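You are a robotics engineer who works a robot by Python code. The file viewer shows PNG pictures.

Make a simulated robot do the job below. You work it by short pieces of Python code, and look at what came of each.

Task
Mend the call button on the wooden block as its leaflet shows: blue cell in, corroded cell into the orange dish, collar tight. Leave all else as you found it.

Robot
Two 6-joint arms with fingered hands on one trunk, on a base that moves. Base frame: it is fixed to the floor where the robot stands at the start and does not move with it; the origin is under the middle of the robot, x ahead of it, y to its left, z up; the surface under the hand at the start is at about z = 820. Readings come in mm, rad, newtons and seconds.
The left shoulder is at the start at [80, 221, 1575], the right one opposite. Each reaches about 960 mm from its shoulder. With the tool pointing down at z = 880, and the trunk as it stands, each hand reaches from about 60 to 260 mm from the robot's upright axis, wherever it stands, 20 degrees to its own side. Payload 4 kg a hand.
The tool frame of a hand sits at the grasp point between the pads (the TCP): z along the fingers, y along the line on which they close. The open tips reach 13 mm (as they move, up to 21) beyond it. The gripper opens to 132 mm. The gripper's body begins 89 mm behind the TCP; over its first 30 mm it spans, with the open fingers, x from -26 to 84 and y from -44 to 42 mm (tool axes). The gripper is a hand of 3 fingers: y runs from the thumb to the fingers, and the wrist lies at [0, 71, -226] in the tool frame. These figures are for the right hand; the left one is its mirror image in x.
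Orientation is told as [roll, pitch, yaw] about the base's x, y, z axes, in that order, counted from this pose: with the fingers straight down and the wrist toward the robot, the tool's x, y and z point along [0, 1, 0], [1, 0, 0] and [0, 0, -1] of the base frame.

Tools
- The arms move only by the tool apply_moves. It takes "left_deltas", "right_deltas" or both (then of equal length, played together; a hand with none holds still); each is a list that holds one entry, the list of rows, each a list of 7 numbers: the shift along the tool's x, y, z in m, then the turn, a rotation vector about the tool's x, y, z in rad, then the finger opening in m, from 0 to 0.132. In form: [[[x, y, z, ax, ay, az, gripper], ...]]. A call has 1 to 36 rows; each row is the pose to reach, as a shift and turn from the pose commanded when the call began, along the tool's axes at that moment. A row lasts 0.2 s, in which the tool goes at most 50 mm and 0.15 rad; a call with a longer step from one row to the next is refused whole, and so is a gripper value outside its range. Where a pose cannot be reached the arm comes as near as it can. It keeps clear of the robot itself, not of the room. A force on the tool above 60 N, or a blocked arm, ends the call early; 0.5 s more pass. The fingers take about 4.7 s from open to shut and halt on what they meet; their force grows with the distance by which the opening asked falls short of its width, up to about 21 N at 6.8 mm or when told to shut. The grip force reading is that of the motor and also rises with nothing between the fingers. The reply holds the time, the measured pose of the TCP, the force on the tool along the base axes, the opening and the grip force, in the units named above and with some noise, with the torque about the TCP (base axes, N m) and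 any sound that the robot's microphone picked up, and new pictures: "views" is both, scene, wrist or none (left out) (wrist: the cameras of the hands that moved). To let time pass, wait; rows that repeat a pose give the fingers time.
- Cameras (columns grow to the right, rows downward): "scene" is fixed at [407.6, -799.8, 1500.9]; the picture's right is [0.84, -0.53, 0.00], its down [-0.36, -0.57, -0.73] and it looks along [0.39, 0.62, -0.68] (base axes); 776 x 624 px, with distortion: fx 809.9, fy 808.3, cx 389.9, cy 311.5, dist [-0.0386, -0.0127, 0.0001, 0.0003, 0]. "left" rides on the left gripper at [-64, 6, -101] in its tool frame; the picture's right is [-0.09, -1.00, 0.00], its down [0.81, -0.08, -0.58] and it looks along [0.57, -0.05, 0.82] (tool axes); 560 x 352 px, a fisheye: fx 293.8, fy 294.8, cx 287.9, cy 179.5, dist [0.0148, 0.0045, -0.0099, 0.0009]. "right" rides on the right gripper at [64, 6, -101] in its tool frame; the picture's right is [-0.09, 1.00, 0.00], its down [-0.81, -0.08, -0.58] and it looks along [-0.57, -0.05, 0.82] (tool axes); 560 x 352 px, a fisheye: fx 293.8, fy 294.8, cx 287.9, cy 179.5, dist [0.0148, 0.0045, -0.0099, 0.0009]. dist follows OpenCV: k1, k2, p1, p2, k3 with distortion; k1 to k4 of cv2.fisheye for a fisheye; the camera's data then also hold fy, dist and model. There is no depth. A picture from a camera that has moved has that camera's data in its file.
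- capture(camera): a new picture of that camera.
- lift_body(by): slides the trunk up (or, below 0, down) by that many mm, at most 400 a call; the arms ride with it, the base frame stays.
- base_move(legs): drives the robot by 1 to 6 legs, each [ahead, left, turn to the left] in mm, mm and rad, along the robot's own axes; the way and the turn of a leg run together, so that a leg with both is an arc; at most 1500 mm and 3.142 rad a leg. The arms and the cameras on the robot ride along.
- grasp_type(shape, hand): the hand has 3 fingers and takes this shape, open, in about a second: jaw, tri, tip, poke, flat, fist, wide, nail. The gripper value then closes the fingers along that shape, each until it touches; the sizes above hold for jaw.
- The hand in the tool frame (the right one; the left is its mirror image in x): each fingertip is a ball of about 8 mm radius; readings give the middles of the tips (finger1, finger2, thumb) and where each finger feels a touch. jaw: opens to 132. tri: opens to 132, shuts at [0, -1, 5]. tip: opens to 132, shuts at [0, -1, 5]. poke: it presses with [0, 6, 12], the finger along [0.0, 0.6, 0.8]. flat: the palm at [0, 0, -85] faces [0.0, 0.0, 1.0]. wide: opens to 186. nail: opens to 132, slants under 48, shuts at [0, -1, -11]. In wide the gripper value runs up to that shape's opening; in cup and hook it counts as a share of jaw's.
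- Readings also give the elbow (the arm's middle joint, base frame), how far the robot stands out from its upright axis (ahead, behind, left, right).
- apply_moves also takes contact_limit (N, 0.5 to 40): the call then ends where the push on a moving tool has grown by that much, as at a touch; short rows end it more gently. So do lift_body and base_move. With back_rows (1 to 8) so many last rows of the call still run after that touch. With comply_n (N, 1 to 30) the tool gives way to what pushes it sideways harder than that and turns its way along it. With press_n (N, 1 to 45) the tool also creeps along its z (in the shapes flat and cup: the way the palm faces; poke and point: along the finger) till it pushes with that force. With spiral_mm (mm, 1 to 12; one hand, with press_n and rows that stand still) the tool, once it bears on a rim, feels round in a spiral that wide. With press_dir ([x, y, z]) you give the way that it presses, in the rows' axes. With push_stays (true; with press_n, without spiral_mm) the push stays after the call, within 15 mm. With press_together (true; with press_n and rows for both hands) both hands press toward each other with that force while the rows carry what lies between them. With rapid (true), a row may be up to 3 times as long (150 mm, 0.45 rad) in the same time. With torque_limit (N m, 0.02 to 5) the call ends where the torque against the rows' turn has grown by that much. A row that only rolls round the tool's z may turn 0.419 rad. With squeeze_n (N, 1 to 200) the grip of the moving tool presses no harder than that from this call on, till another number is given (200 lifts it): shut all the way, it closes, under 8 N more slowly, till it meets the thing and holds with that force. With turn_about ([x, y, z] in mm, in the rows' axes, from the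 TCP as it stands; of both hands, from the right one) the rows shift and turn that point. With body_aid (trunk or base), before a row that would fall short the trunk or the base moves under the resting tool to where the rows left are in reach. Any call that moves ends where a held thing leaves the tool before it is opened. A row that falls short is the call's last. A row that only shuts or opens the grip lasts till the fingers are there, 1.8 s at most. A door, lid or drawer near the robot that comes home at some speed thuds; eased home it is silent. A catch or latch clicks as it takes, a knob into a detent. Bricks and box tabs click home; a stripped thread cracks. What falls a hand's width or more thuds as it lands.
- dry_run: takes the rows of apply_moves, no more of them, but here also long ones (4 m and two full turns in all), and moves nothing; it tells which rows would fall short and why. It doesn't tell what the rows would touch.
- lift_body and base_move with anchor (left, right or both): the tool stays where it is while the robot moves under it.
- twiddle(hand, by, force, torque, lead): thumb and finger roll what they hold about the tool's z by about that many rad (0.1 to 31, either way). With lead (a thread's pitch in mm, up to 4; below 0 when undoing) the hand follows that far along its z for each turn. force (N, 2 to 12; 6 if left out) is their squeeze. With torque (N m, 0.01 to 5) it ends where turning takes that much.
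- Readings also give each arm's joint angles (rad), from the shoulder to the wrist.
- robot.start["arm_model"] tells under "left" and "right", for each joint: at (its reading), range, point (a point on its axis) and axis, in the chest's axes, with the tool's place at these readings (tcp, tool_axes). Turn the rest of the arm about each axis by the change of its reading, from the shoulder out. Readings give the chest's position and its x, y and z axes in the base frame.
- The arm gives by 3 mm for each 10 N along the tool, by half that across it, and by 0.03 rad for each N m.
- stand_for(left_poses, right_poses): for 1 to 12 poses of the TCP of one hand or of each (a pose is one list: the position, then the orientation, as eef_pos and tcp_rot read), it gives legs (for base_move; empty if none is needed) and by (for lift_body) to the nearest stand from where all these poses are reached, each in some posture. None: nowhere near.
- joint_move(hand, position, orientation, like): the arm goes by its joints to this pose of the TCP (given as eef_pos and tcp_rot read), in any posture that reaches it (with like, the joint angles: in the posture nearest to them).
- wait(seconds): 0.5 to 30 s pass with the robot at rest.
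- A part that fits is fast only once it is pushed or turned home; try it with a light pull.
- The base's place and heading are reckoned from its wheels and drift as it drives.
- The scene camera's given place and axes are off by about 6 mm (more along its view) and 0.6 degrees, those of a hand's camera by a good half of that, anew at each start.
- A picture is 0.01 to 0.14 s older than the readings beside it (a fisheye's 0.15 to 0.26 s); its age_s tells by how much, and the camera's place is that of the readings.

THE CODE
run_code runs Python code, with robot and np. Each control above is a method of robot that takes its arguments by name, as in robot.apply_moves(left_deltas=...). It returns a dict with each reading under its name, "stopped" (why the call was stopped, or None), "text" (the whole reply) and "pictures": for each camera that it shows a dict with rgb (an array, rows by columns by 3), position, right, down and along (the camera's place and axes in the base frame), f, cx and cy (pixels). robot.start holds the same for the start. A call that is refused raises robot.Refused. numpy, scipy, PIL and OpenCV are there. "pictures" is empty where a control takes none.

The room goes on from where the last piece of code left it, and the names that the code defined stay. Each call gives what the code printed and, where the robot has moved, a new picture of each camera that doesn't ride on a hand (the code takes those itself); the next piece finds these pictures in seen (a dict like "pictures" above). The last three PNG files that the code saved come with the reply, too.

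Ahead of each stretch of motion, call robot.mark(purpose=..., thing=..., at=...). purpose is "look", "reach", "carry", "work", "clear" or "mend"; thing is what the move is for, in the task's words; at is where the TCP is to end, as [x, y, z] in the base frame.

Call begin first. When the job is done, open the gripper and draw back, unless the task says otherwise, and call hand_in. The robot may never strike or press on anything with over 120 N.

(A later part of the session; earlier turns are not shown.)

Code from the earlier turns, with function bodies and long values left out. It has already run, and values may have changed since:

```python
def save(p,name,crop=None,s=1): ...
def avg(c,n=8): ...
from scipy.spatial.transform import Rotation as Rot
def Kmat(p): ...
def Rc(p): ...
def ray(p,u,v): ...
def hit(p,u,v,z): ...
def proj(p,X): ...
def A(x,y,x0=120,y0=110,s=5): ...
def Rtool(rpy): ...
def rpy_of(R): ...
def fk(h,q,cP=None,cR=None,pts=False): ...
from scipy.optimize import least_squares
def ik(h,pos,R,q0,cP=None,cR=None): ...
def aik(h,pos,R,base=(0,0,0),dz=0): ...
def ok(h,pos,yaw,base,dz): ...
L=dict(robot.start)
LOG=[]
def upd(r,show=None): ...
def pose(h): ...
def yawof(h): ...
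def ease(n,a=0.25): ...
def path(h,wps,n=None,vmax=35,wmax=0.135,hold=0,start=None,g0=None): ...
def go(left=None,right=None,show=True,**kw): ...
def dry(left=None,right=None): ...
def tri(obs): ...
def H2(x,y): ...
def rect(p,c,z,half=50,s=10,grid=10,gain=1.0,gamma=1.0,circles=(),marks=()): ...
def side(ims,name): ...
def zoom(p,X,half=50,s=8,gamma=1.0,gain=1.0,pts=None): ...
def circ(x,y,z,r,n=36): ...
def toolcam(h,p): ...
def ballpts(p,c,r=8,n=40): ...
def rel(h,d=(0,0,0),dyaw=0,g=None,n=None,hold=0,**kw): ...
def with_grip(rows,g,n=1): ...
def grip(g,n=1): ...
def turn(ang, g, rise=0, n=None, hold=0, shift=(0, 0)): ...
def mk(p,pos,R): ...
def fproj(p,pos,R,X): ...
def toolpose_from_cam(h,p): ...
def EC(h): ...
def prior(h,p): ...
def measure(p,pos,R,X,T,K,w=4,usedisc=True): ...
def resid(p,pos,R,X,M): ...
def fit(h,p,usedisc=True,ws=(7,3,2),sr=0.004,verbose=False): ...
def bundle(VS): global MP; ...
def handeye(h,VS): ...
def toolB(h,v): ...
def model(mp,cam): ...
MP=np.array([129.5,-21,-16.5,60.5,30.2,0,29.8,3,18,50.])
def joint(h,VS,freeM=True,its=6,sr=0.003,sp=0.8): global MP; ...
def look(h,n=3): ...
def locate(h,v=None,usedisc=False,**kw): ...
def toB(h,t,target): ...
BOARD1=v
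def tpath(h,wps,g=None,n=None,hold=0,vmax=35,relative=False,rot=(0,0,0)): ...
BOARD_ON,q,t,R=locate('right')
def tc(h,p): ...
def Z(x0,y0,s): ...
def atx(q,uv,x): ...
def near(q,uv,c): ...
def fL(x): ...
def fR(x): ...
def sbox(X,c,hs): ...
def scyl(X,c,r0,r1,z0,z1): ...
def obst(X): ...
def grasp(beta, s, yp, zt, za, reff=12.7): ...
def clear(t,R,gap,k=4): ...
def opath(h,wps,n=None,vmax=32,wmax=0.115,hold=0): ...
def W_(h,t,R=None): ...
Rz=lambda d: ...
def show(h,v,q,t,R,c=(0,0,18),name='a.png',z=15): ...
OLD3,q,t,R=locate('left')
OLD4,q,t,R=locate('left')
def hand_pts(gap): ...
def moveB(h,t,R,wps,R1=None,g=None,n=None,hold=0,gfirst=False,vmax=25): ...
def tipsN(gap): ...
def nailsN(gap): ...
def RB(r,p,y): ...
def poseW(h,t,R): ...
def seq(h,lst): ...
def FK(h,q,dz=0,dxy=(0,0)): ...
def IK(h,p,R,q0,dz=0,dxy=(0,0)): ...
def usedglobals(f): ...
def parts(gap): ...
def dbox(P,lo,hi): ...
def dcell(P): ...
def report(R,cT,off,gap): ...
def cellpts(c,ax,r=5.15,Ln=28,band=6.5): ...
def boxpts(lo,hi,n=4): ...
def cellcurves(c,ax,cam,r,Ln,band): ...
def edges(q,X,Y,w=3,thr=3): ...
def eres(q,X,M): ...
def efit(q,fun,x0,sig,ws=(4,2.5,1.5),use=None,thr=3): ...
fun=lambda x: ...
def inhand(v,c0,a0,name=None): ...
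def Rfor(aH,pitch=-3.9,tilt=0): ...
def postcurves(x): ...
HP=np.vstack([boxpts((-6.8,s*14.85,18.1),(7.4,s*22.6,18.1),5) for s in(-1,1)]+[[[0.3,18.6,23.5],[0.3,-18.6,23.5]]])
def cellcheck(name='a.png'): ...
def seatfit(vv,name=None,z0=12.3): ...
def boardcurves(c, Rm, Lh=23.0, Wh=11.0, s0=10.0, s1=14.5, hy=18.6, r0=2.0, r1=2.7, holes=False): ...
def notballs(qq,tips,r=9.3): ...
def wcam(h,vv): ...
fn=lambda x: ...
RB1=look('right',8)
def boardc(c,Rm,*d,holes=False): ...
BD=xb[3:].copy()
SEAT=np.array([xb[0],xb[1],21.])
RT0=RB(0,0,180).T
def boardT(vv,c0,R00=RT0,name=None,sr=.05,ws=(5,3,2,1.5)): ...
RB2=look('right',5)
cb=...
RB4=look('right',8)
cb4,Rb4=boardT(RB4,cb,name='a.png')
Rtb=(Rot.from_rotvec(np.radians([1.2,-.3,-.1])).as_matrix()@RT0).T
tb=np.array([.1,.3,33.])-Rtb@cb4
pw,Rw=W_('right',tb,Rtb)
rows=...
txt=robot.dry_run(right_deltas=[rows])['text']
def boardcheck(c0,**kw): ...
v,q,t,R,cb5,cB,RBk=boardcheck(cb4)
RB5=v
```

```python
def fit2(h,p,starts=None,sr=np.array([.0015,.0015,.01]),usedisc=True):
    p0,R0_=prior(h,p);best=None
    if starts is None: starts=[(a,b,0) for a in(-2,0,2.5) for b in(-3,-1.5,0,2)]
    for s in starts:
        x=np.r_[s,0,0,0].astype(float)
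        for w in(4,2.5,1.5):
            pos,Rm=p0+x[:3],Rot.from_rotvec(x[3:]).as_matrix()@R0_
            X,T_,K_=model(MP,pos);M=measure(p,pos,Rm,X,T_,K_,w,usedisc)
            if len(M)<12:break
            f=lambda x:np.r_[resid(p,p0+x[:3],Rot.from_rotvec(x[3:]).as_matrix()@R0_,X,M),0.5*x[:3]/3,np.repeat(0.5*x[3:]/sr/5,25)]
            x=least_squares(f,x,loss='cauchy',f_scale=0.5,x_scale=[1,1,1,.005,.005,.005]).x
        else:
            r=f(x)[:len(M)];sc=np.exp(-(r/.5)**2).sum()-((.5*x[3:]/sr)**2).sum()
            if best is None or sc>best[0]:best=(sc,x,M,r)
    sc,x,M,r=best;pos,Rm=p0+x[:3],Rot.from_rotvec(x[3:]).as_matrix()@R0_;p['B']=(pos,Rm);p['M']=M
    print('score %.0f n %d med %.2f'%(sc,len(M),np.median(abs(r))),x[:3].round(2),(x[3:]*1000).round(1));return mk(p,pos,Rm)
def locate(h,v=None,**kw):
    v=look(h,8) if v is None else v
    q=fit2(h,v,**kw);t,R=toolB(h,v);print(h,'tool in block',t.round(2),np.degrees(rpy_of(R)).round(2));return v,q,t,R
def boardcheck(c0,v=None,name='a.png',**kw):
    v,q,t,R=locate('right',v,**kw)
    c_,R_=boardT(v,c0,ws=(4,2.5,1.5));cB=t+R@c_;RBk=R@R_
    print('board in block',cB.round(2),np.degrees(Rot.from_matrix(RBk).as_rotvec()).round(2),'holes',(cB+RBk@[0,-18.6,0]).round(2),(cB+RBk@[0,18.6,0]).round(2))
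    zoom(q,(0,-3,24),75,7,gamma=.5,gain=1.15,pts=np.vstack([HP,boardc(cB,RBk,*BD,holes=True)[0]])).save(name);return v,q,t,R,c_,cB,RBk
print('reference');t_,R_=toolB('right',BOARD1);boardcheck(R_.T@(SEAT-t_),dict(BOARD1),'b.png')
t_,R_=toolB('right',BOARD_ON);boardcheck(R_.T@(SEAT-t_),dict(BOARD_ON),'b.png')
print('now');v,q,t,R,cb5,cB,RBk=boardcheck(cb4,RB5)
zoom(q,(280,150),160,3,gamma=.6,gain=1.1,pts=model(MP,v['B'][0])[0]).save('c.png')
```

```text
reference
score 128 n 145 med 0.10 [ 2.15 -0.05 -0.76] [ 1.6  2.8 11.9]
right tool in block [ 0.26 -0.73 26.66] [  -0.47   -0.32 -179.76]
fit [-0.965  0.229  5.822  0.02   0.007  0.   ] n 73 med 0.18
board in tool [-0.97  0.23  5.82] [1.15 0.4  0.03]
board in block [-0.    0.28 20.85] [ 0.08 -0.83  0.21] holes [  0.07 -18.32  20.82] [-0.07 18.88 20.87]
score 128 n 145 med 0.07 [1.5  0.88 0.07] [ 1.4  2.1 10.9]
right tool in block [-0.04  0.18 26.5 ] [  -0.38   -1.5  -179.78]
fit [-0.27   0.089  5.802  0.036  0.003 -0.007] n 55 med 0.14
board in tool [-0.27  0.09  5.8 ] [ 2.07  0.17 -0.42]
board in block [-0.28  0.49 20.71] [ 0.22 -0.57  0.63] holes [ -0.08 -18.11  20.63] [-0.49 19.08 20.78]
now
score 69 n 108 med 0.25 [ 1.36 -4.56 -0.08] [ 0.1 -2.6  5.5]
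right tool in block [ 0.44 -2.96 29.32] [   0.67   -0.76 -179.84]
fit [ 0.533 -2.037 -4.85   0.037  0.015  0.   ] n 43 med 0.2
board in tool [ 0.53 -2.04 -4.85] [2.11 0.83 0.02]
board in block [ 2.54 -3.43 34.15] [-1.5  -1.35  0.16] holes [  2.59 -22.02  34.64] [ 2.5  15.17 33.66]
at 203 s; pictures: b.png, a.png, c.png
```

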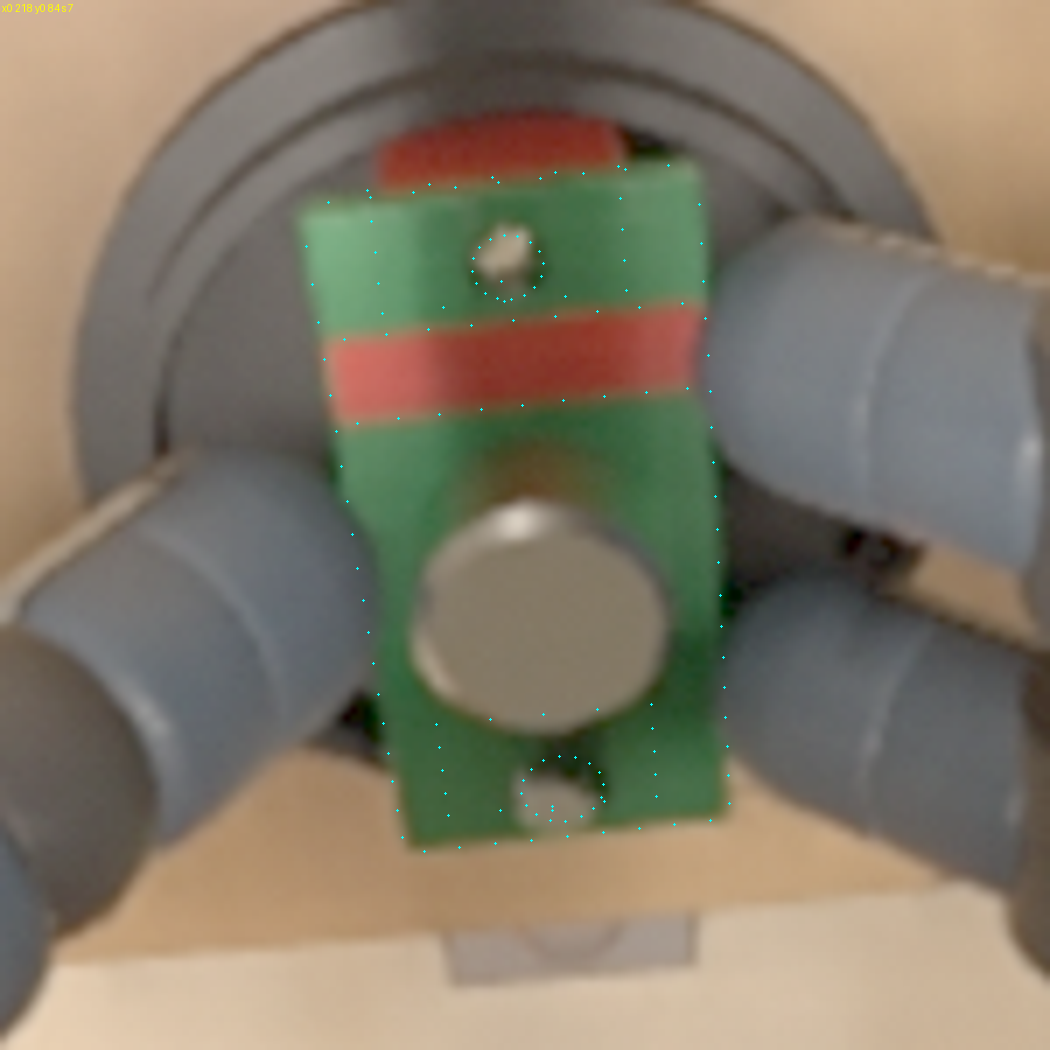

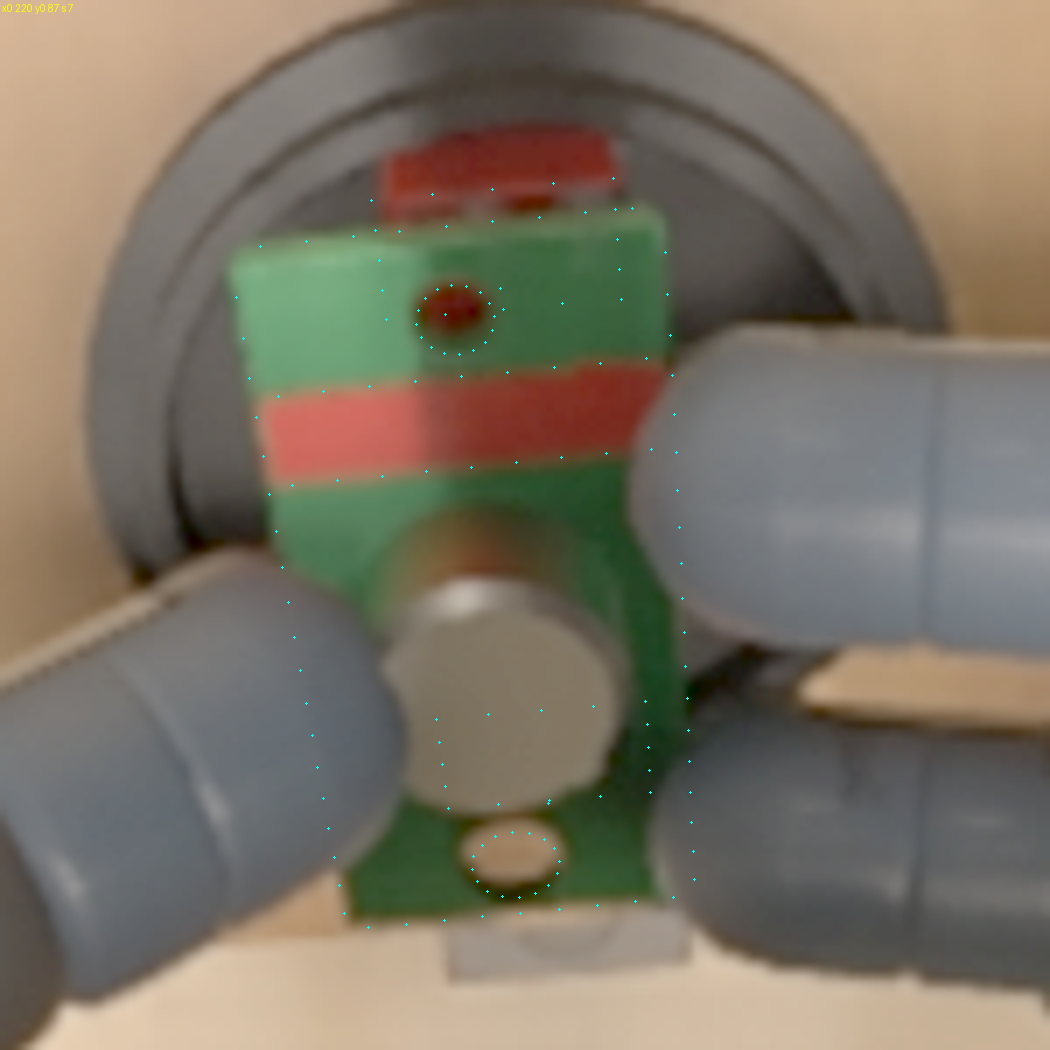

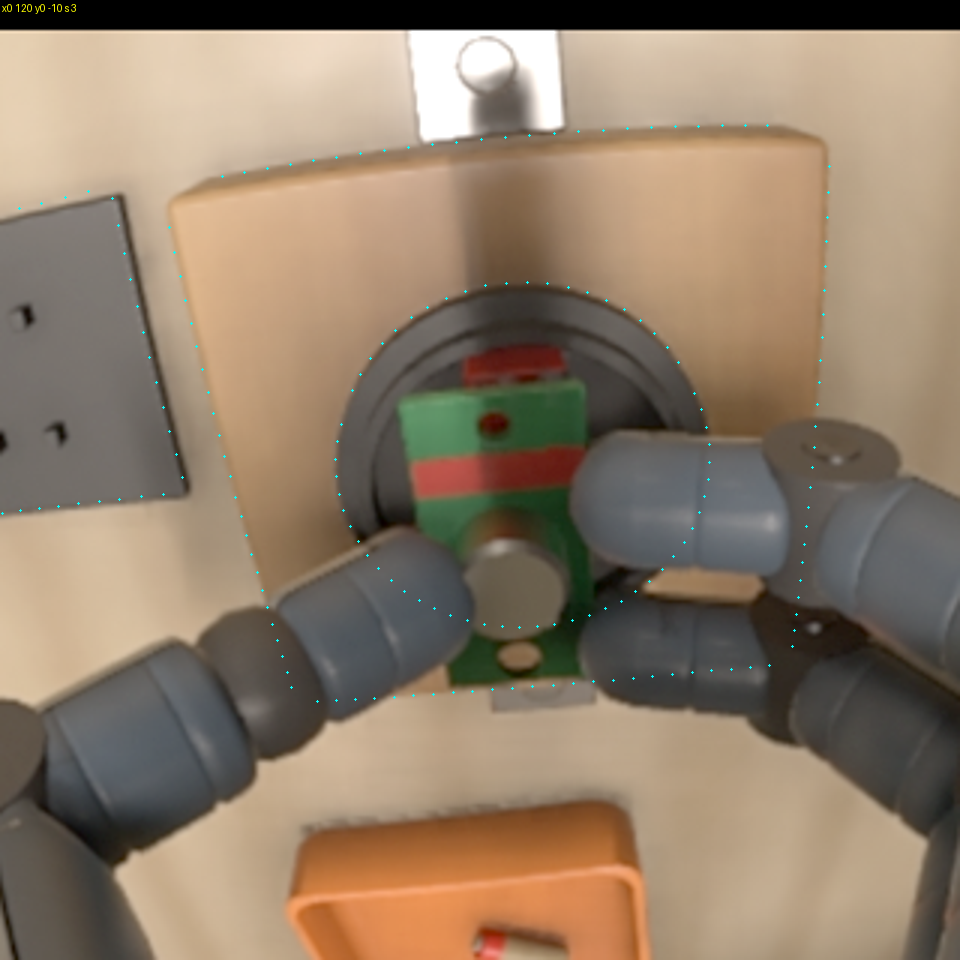

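```python
v,q,t,R,cb5,cB,RBk=boardcheck(cb4,look('right',10))
if t[1]<-2:
    upd(robot.wait(seconds=.5),'right');v,q,t,R,cb5,cB,RBk=boardcheck(cb4,look('right',10))
RB5=v
zoom(q,(280,150),160,3,gamma=.6,gain=1.1,pts=model(MP,v['B'][0])[0]).save('c.png')
```

```text
score 68 n 108 med 0.25 [ 1.37 -4.55 -0.06] [ 0.  -2.5  5.4]
right tool in block [ 0.45 -2.96 29.34] [   0.68   -0.76 -179.84]
fit [ 0.472 -2.043 -4.76   0.039  0.014  0.   ] n 44 med 0.2
board in tool [ 0.47 -2.04 -4.76] [2.26 0.78 0.  ]
board in block [ 2.56 -3.37 34.08] [-1.46 -1.5   0.18] holes [  2.61 -21.96  34.55] [ 2.5  15.23 33.6 ]
right pos [677.7, 134.5, 867.1] rot [0.01, -0.019, 3.082] F [0.4, -0.4, 0.1] T [0.02, 0.02, -0.02] gap 13.4 gf 6.1
  t 203.5 stopped: None | left_mean force: [-0.21, -0.03, 0.32] | right_mean force: [0.23, 0.1, -0.41] | right_touch: [[10.6, 9.3, -4.1], [-11.9, 8.9, -3.8], [0.7, -11.2, -8.3]]
score 70 n 117 med 0.29 [ 0.35  1.17 -0.63] [-0.2 -3.6  8.4]
right tool in block [-0.26  1.81 29.08] [   0.56   -0.85 -179.65]
fit [ 0.579 -2.037 -4.901  0.026  0.019 -0.001] n 45 med 0.18
board in tool [ 0.58 -2.04 -4.9 ] [ 1.51  1.09 -0.08]
board in block [ 1.85  1.29 33.96] [-1.64 -0.67  0.45] holes [  1.99 -17.3   34.49] [ 1.71 19.89 33.42]
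at 203 s; pictures: scene, a.png, c.png
```

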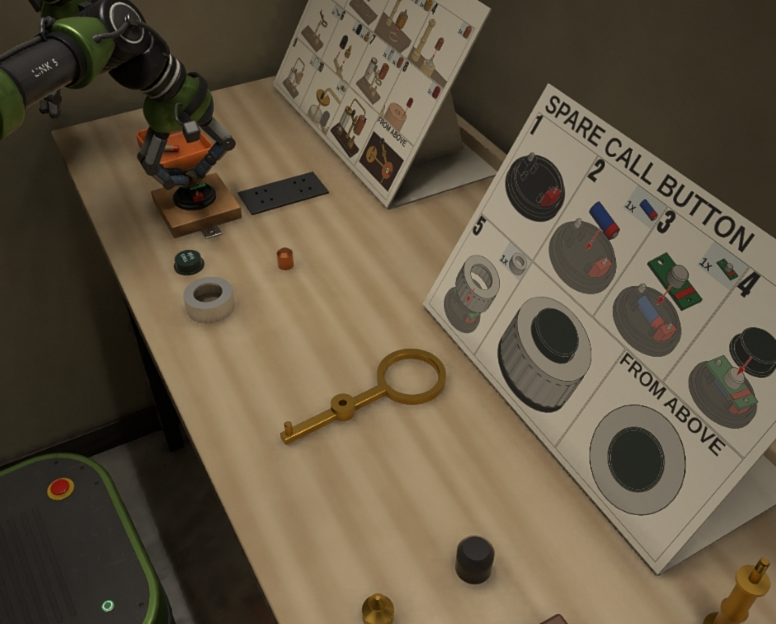

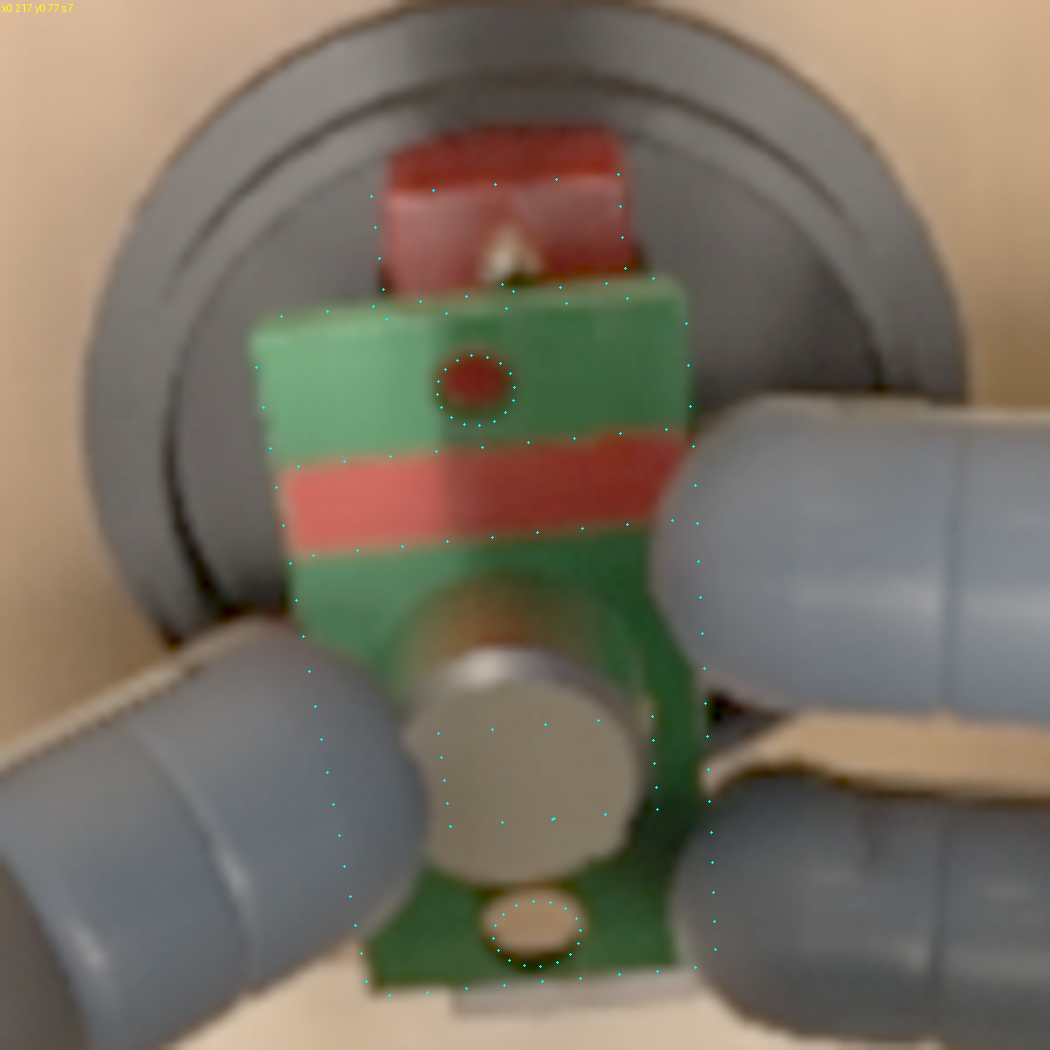

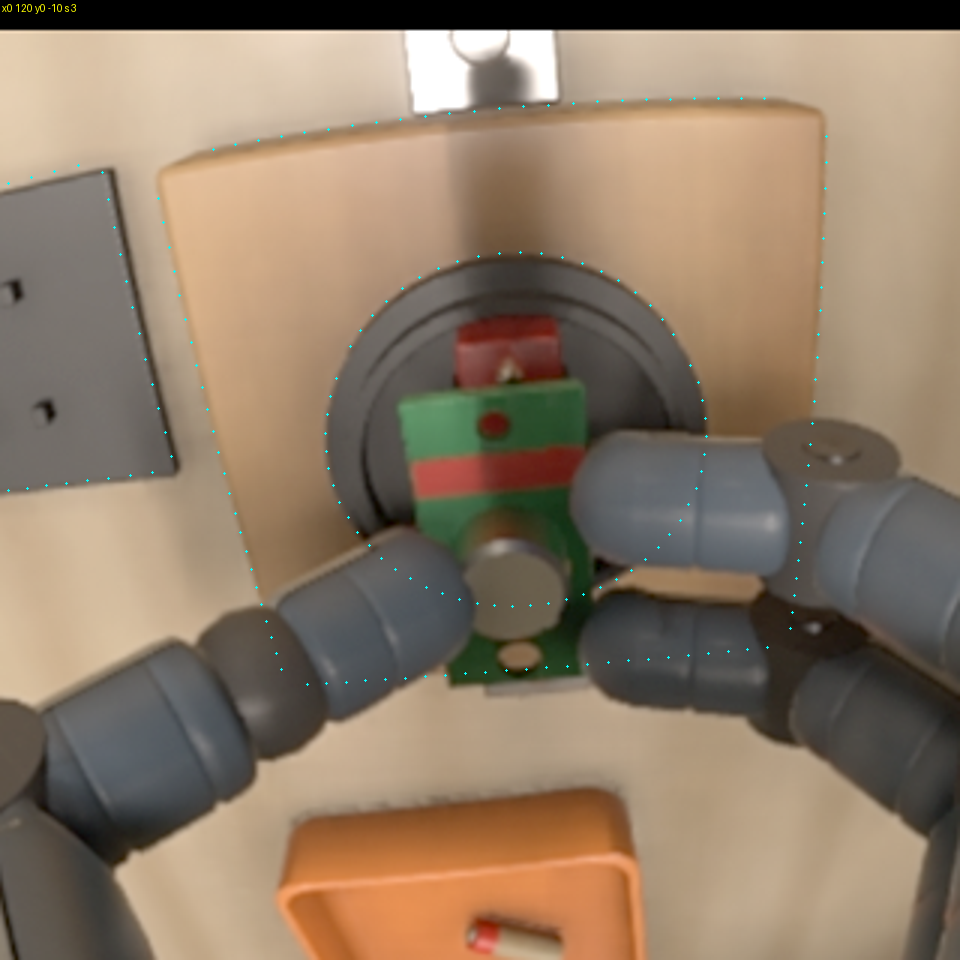

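```python
MP_old=MP.copy();MP[0]=1000
v,q,t,R,cb5,cB,RBk=boardcheck(cb4,RB5)
mp=MP_old.copy()
def matf(x):
    m=mp.copy();m[[0,1,5]]=x;X,T_,K_=model(m,v['B'][0]);s=K_==1;return X[s],X[s]+.01*np.cross([0,0,1.],T_[s]),K_[s]
xm,M=efit(q,matf,mp[[0,1,5]],[3,3,.05],use=lambda M,K:(M[:,1]>10)&(M[:,2]>8),thr=15);print(mp[[0,1,5]])
MPnew=mp.copy();MPnew[[0,1,5]]=xm
zoom(q,(240,150),200,3,gamma=.6,gain=1.1,pts=model(MPnew,v['B'][0])[0]).save('c.png')
print('reference');t_,R_=toolB('right',BOARD1);boardcheck(R_.T@(SEAT-t_),dict(BOARD1),'b.png')
```

```text
score 57 n 68 med 0.13 [ 0.91  1.12 -0.79] [0.6 0.2 9.2]
right tool in block [-0.14  1.84 28.96] [   0.52   -1.06 -179.6 ]
fit [ 0.579 -2.037 -4.901  0.026  0.019 -0.001] n 45 med 0.18
board in tool [ 0.58 -2.04 -4.9 ] [ 1.51  1.09 -0.08]
board in block [ 1.99  1.32 33.83] [-1.6  -0.46  0.5 ] holes [  2.15 -17.27  34.35] [ 1.83 19.91 33.31]
fit [125.88  -22.521  -0.027] n 72 med 0.09
[128.019 -22.919  -0.009]
reference
score 60 n 73 med 0.14 [ 1.66 -0.03 -0.67] [ 1.2 -0.1  9.9]
right tool in block [ 0.19 -0.75 26.74] [  -0.45   -0.15 -179.87]
fit [-0.965  0.229  5.822  0.02   0.007  0.   ] n 73 med 0.18
board in tool [-0.97  0.23  5.82] [1.15 0.4  0.03]
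board in block [-0.05  0.26 20.93] [ 0.06 -1.    0.1 ] holes [ -0.02 -18.34  20.91] [-0.09 18.86 20.94]
at 203 s; pictures: a.png, c.png, b.png
```

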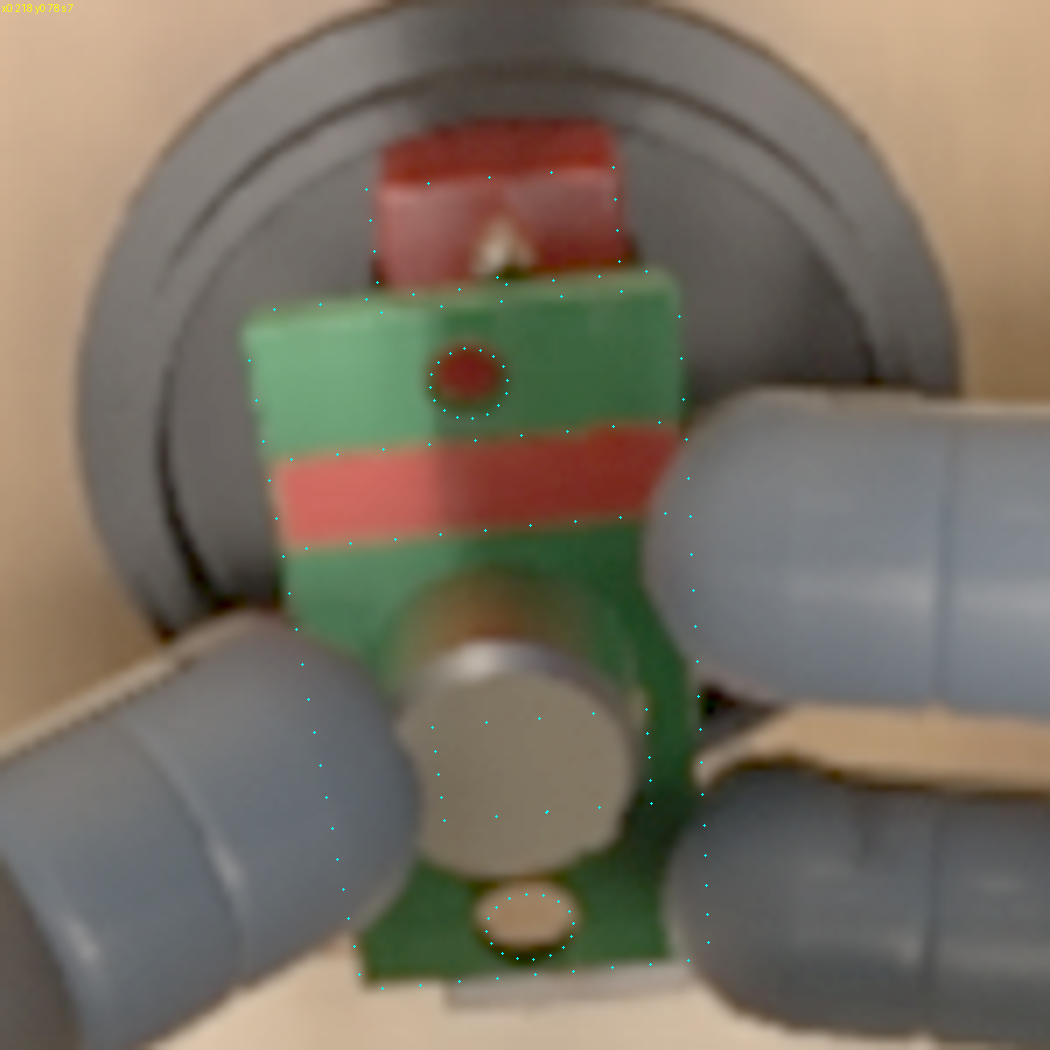

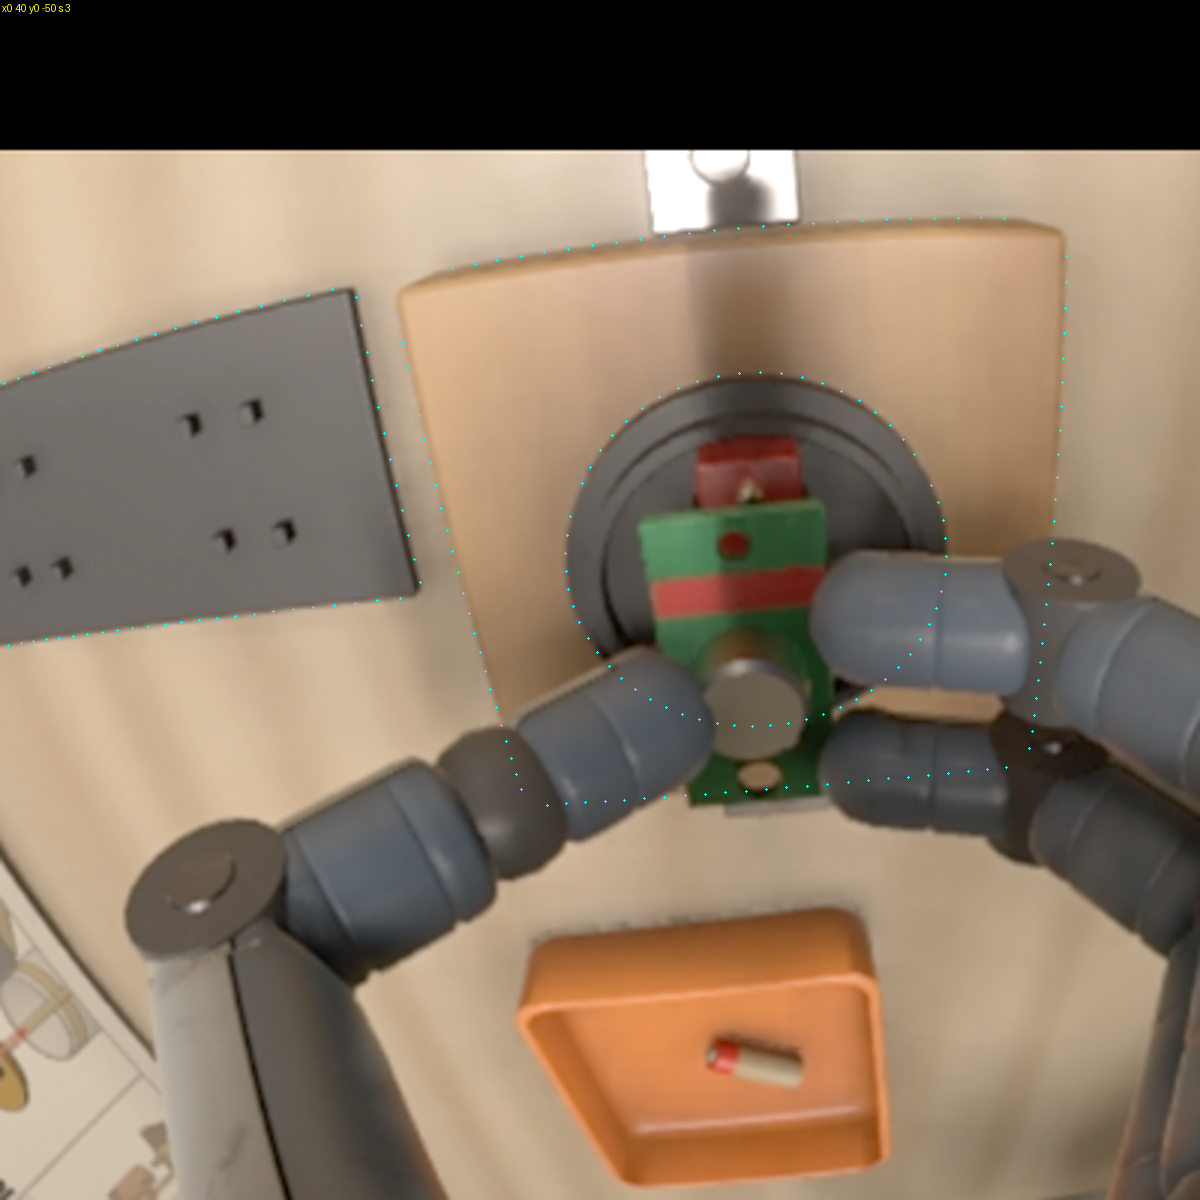

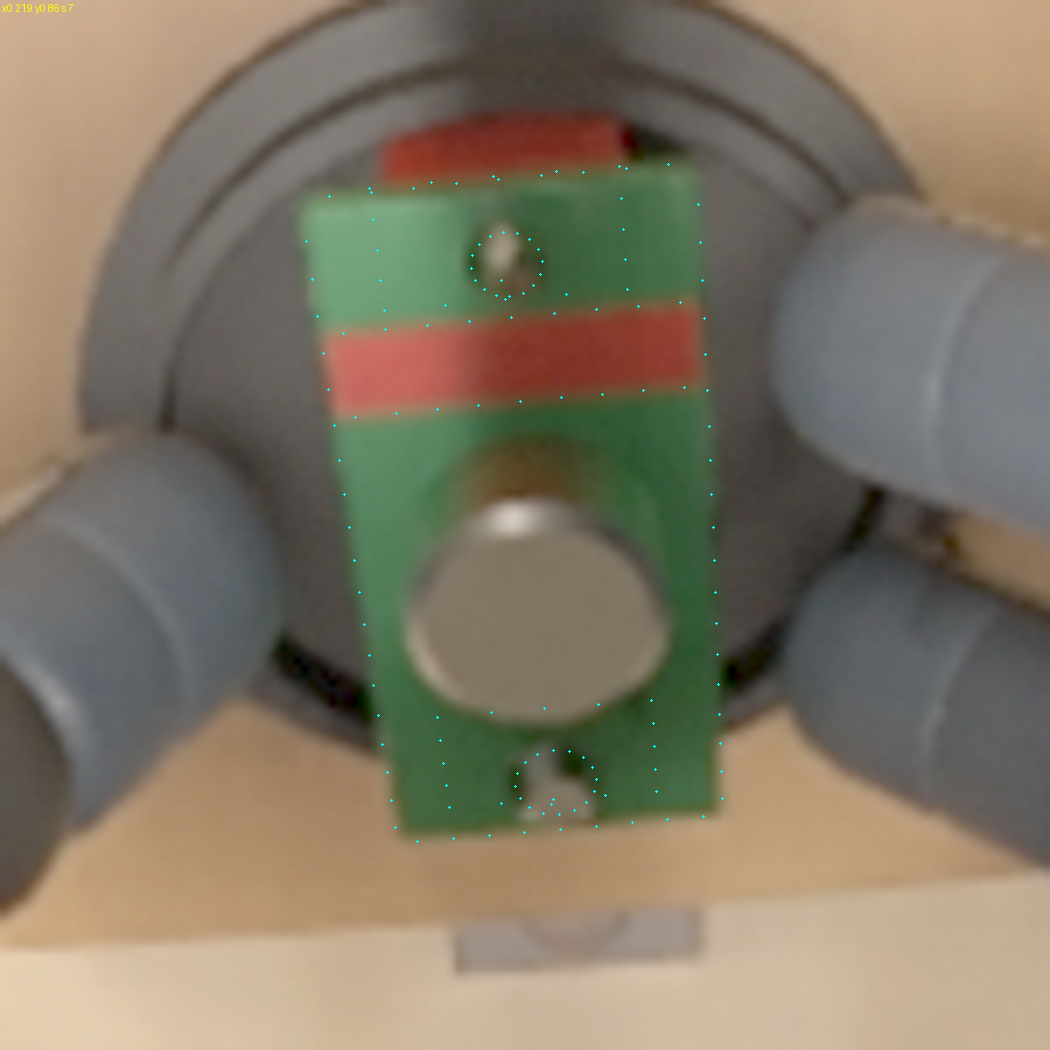

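```python
REF=np.array([-.05,.28,20.93])
R1_=Rot.from_rotvec(np.radians([.9,0,-.35])).as_matrix()@R
t1=REF+[0,0,6.8]-R1_@cb5;print(t1-t)
go(right=moveB('right',t,R,[t+(t1-t)*[.85,.85,.45],t1],R1=R1_,n=4,hold=1),views='none')
v,q,t,R,cb5,cB,RBk=boardcheck(cb5);RB6=v
```

```text
[-2.036 -0.95  -6.089]
right pos [676.2, 132.8, 865.8] rot [0.001, -0.017, 3.081] F [-0.8, -0.9, -0.3] T [0.02, 0.01, 0.02] gap 3.1 gf 0.1
  t 204.2 stopped: stopped in row 3 (right hand): the held thing left the tool; the commanded pose is now the measured one | right joints allow a turn about the tool's z of: [5.585, -0.524] | stopped in row 3 (right hand): the held thing left the tool; the commanded pose is now the measured one
score 55 n 65 med 0.12 [1.27 0.07 1.86] [0.2 0.2 9.9]
right tool in block [-1.41  0.57 27.98] [   0.02   -0.81 -179.57]
fit [ 0.514 -8.423 -3.616 -0.152  0.028 -0.166] n 16 med 0.15
board in tool [ 0.51 -8.42 -3.62] [-8.7   1.61 -9.52]
board in block [ 7.07  0.12 31.48] [-1.6   9.51  9.96] holes [ 10.31 -18.2   31.73] [ 3.82 18.43 31.23]
at 204 s; pictures: scene, a.png
```

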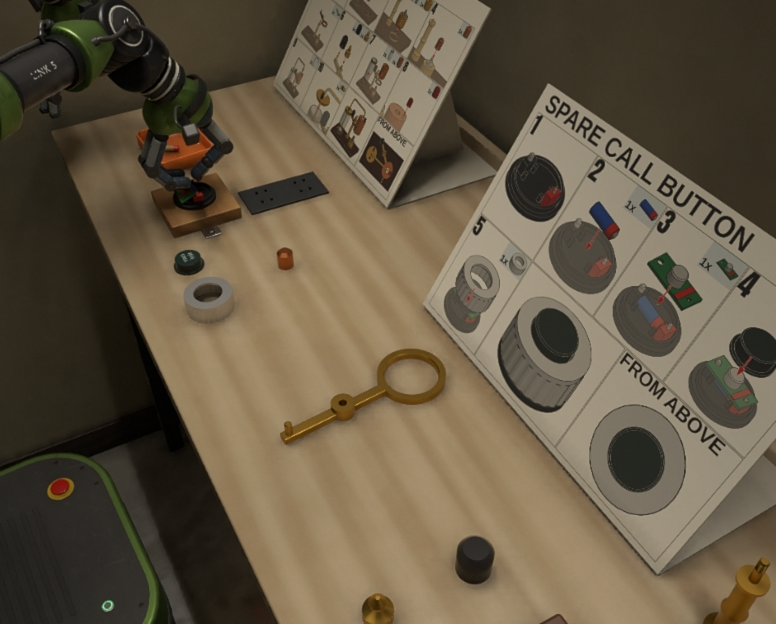

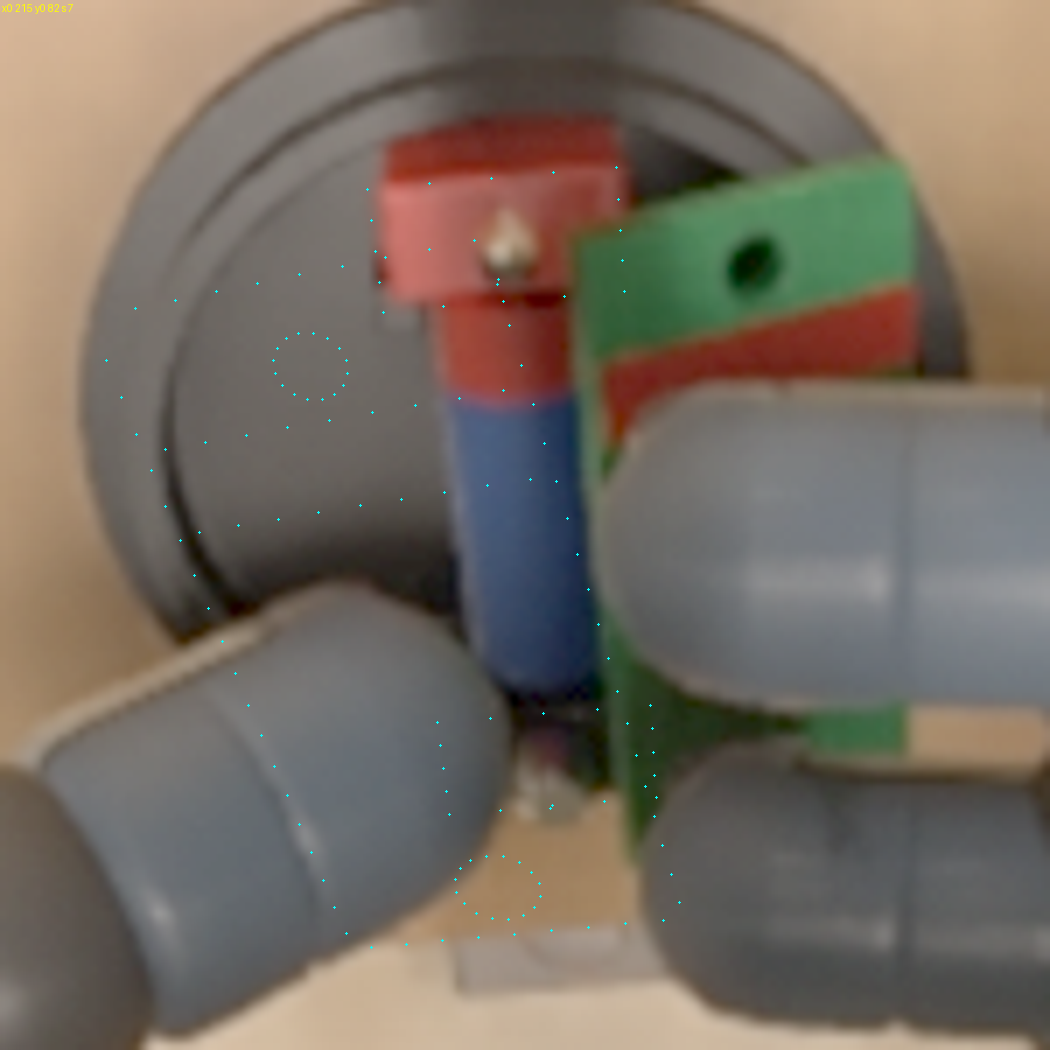

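```python
def cyltop(c,Rm,r,hh,n=36):
    th=np.arange(n)*2*np.pi/n
    f=lambda th:c+np.c_[r*np.cos(th),r*np.sin(th),hh+0*th]@Rm.T
    return f(th),f(th+.01),np.degrees(th)
ims=[]
for vv,c0 in((RB1,[.27,-1.29,11.86]),(RB2,[.83,-.8,-4.3])):
    c_,R_=boardT(vv,c0,sr=.005);qt=tc('right',vv)
    xx,M=efit(qt,lambda x:cyltop(c_,R_,x[0],x[1]),[8,10],[1,3],use=lambda M,K:(K<=180))
    ims.append(zoom(qt,c_+[0,0,-5],38,9,gamma=.6,gain=1.15,pts=np.vstack([cyltop(c_,R_,*xx)[0],cyltop(c_,R_,xx[0],0)[0]])))
side(ims,'a.png')
LP1=look('left',10);RB7=look('right',10);SC=avg('scene',8)
side([zoom(LP1,(245,292),32,10,gamma=.45,gain=1.2),zoom(SC,(192,192),32,10,gamma=.5,gain=1.2)],'b.png')
save(OLD3,'c.png',s=2);print(OLD3['tips'],OLD3['rot'],OLD4['tips'])
```

```text
fit [ 0.28  -1.293 11.847  0.     0.004  0.001] n 71 med 0.1
board in tool [ 0.28 -1.29 11.85] [0.02 0.21 0.03]
fit [6.922 8.51 ] n 17 med 0.27
fit [ 0.829 -0.8   -4.304  0.001  0.005  0.004] n 71 med 0.11
board in tool [ 0.83 -0.8  -4.3 ] [0.06 0.27 0.24]
fit [7.786 7.407] n 18 med 0.28
[[-12.   11.    5.5]
 [ 12.   12.2   5.1]
 [  0.  -13.5   4. ]] [-0.88  -0.382  2.919] [[-12.2   5.9   3.6]
 [ 11.7   9.1   4.8]
 [ -0.2  -7.4   4.2]]
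at 204 s; pictures: a.png, b.png, c.png
```

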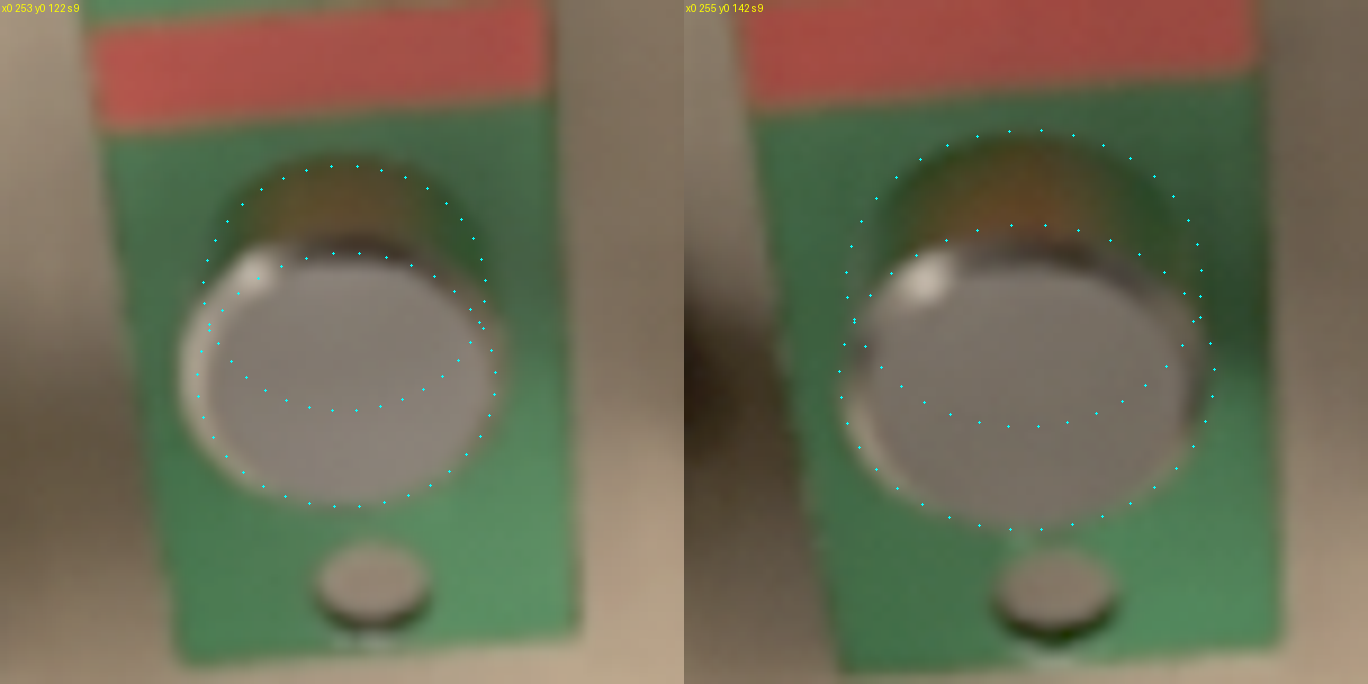

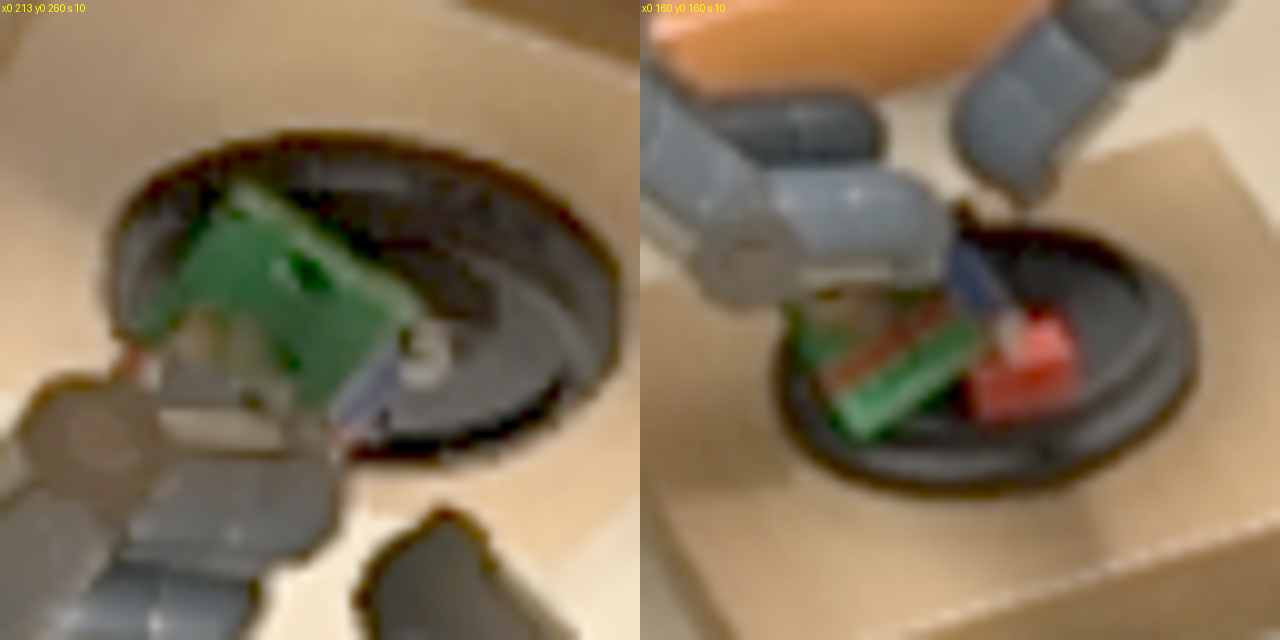

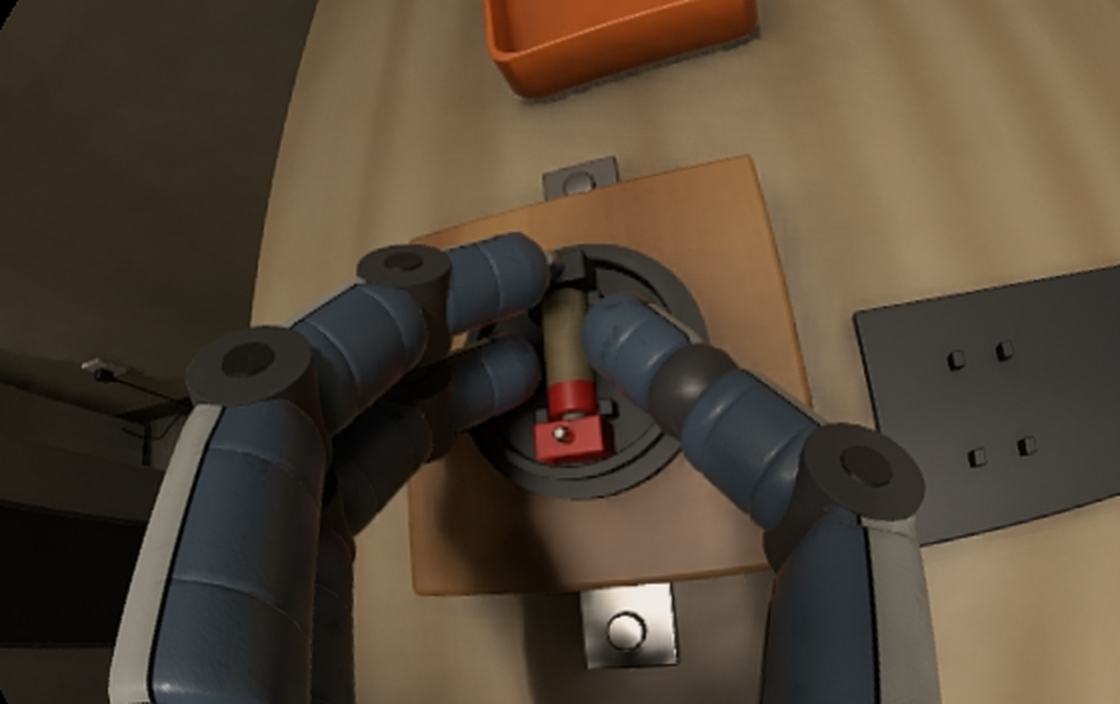

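```python
v,q,t,R=locate('right',RB7)
U_=lambda a,b:np.array([215+a/7-.5,82+b/7-.5])
obs=[((11,-22.6,0),U_(578,240)),((-11,-22.6,0),U_(905,168)),((11,22.6,0),U_(645,868)),((0,-18.6,0),U_(755,268)),((-11,-15.3,0),U_(915,287)),((11,-15.3,0),U_(602,366))]
f_=lambda x:np.concatenate([proj(q,(x[:3]+Rot.from_rotvec(x[3:]).as_matrix()@np.array(a))[None])[0]-b for a,b in obs])
s_=least_squares(f_,[-14,0,17.5,0,-.45,0]);print(s_.x,s_.fun.round(1))
Rm=Rot.from_rotvec(s_.x[3:]).as_matrix()
zoom(q,(-8,-3,20),75,7,gamma=.5,gain=1.15,pts=np.vstack([boardc(s_.x[:3],Rm,*BD,holes=True)[0],cyltop(s_.x[:3],Rm,7,8.6)[0]])).save('a.png')
ql=fit2('left',LP1,starts=[(a,b,c) for a in(-4,0,4) for b in(-3,0,3) for c in(0,)]);zoom(ql,(-8,0,18),30,14,gamma=.45,gain=1.2,pts=np.vstack([boardc(s_.x[:3],Rm,*BD,holes=True)[0],cyltop(s_.x[:3],Rm,7,8.6)[0],HP[-2:]])).save('b.png')
```

```text
score 55 n 65 med 0.12 [1.27 0.07 1.85] [0.2 0.2 9.9]
right tool in block [-1.41  0.57 27.98] [   0.02   -0.81 -179.57]
[-15.47    4.685  14.98    0.055  -0.357   0.017] [ 0.7  0.7  0.5  0.6  0.2  0.2  0.1  0.1 -0.4 -0.8 -1.  -0.9]
score 35 n 47 med 0.13 [-3.71  7.04  2.83] [-0.6  0.3 11.2]
at 204 s; pictures: a.png, b.png
```

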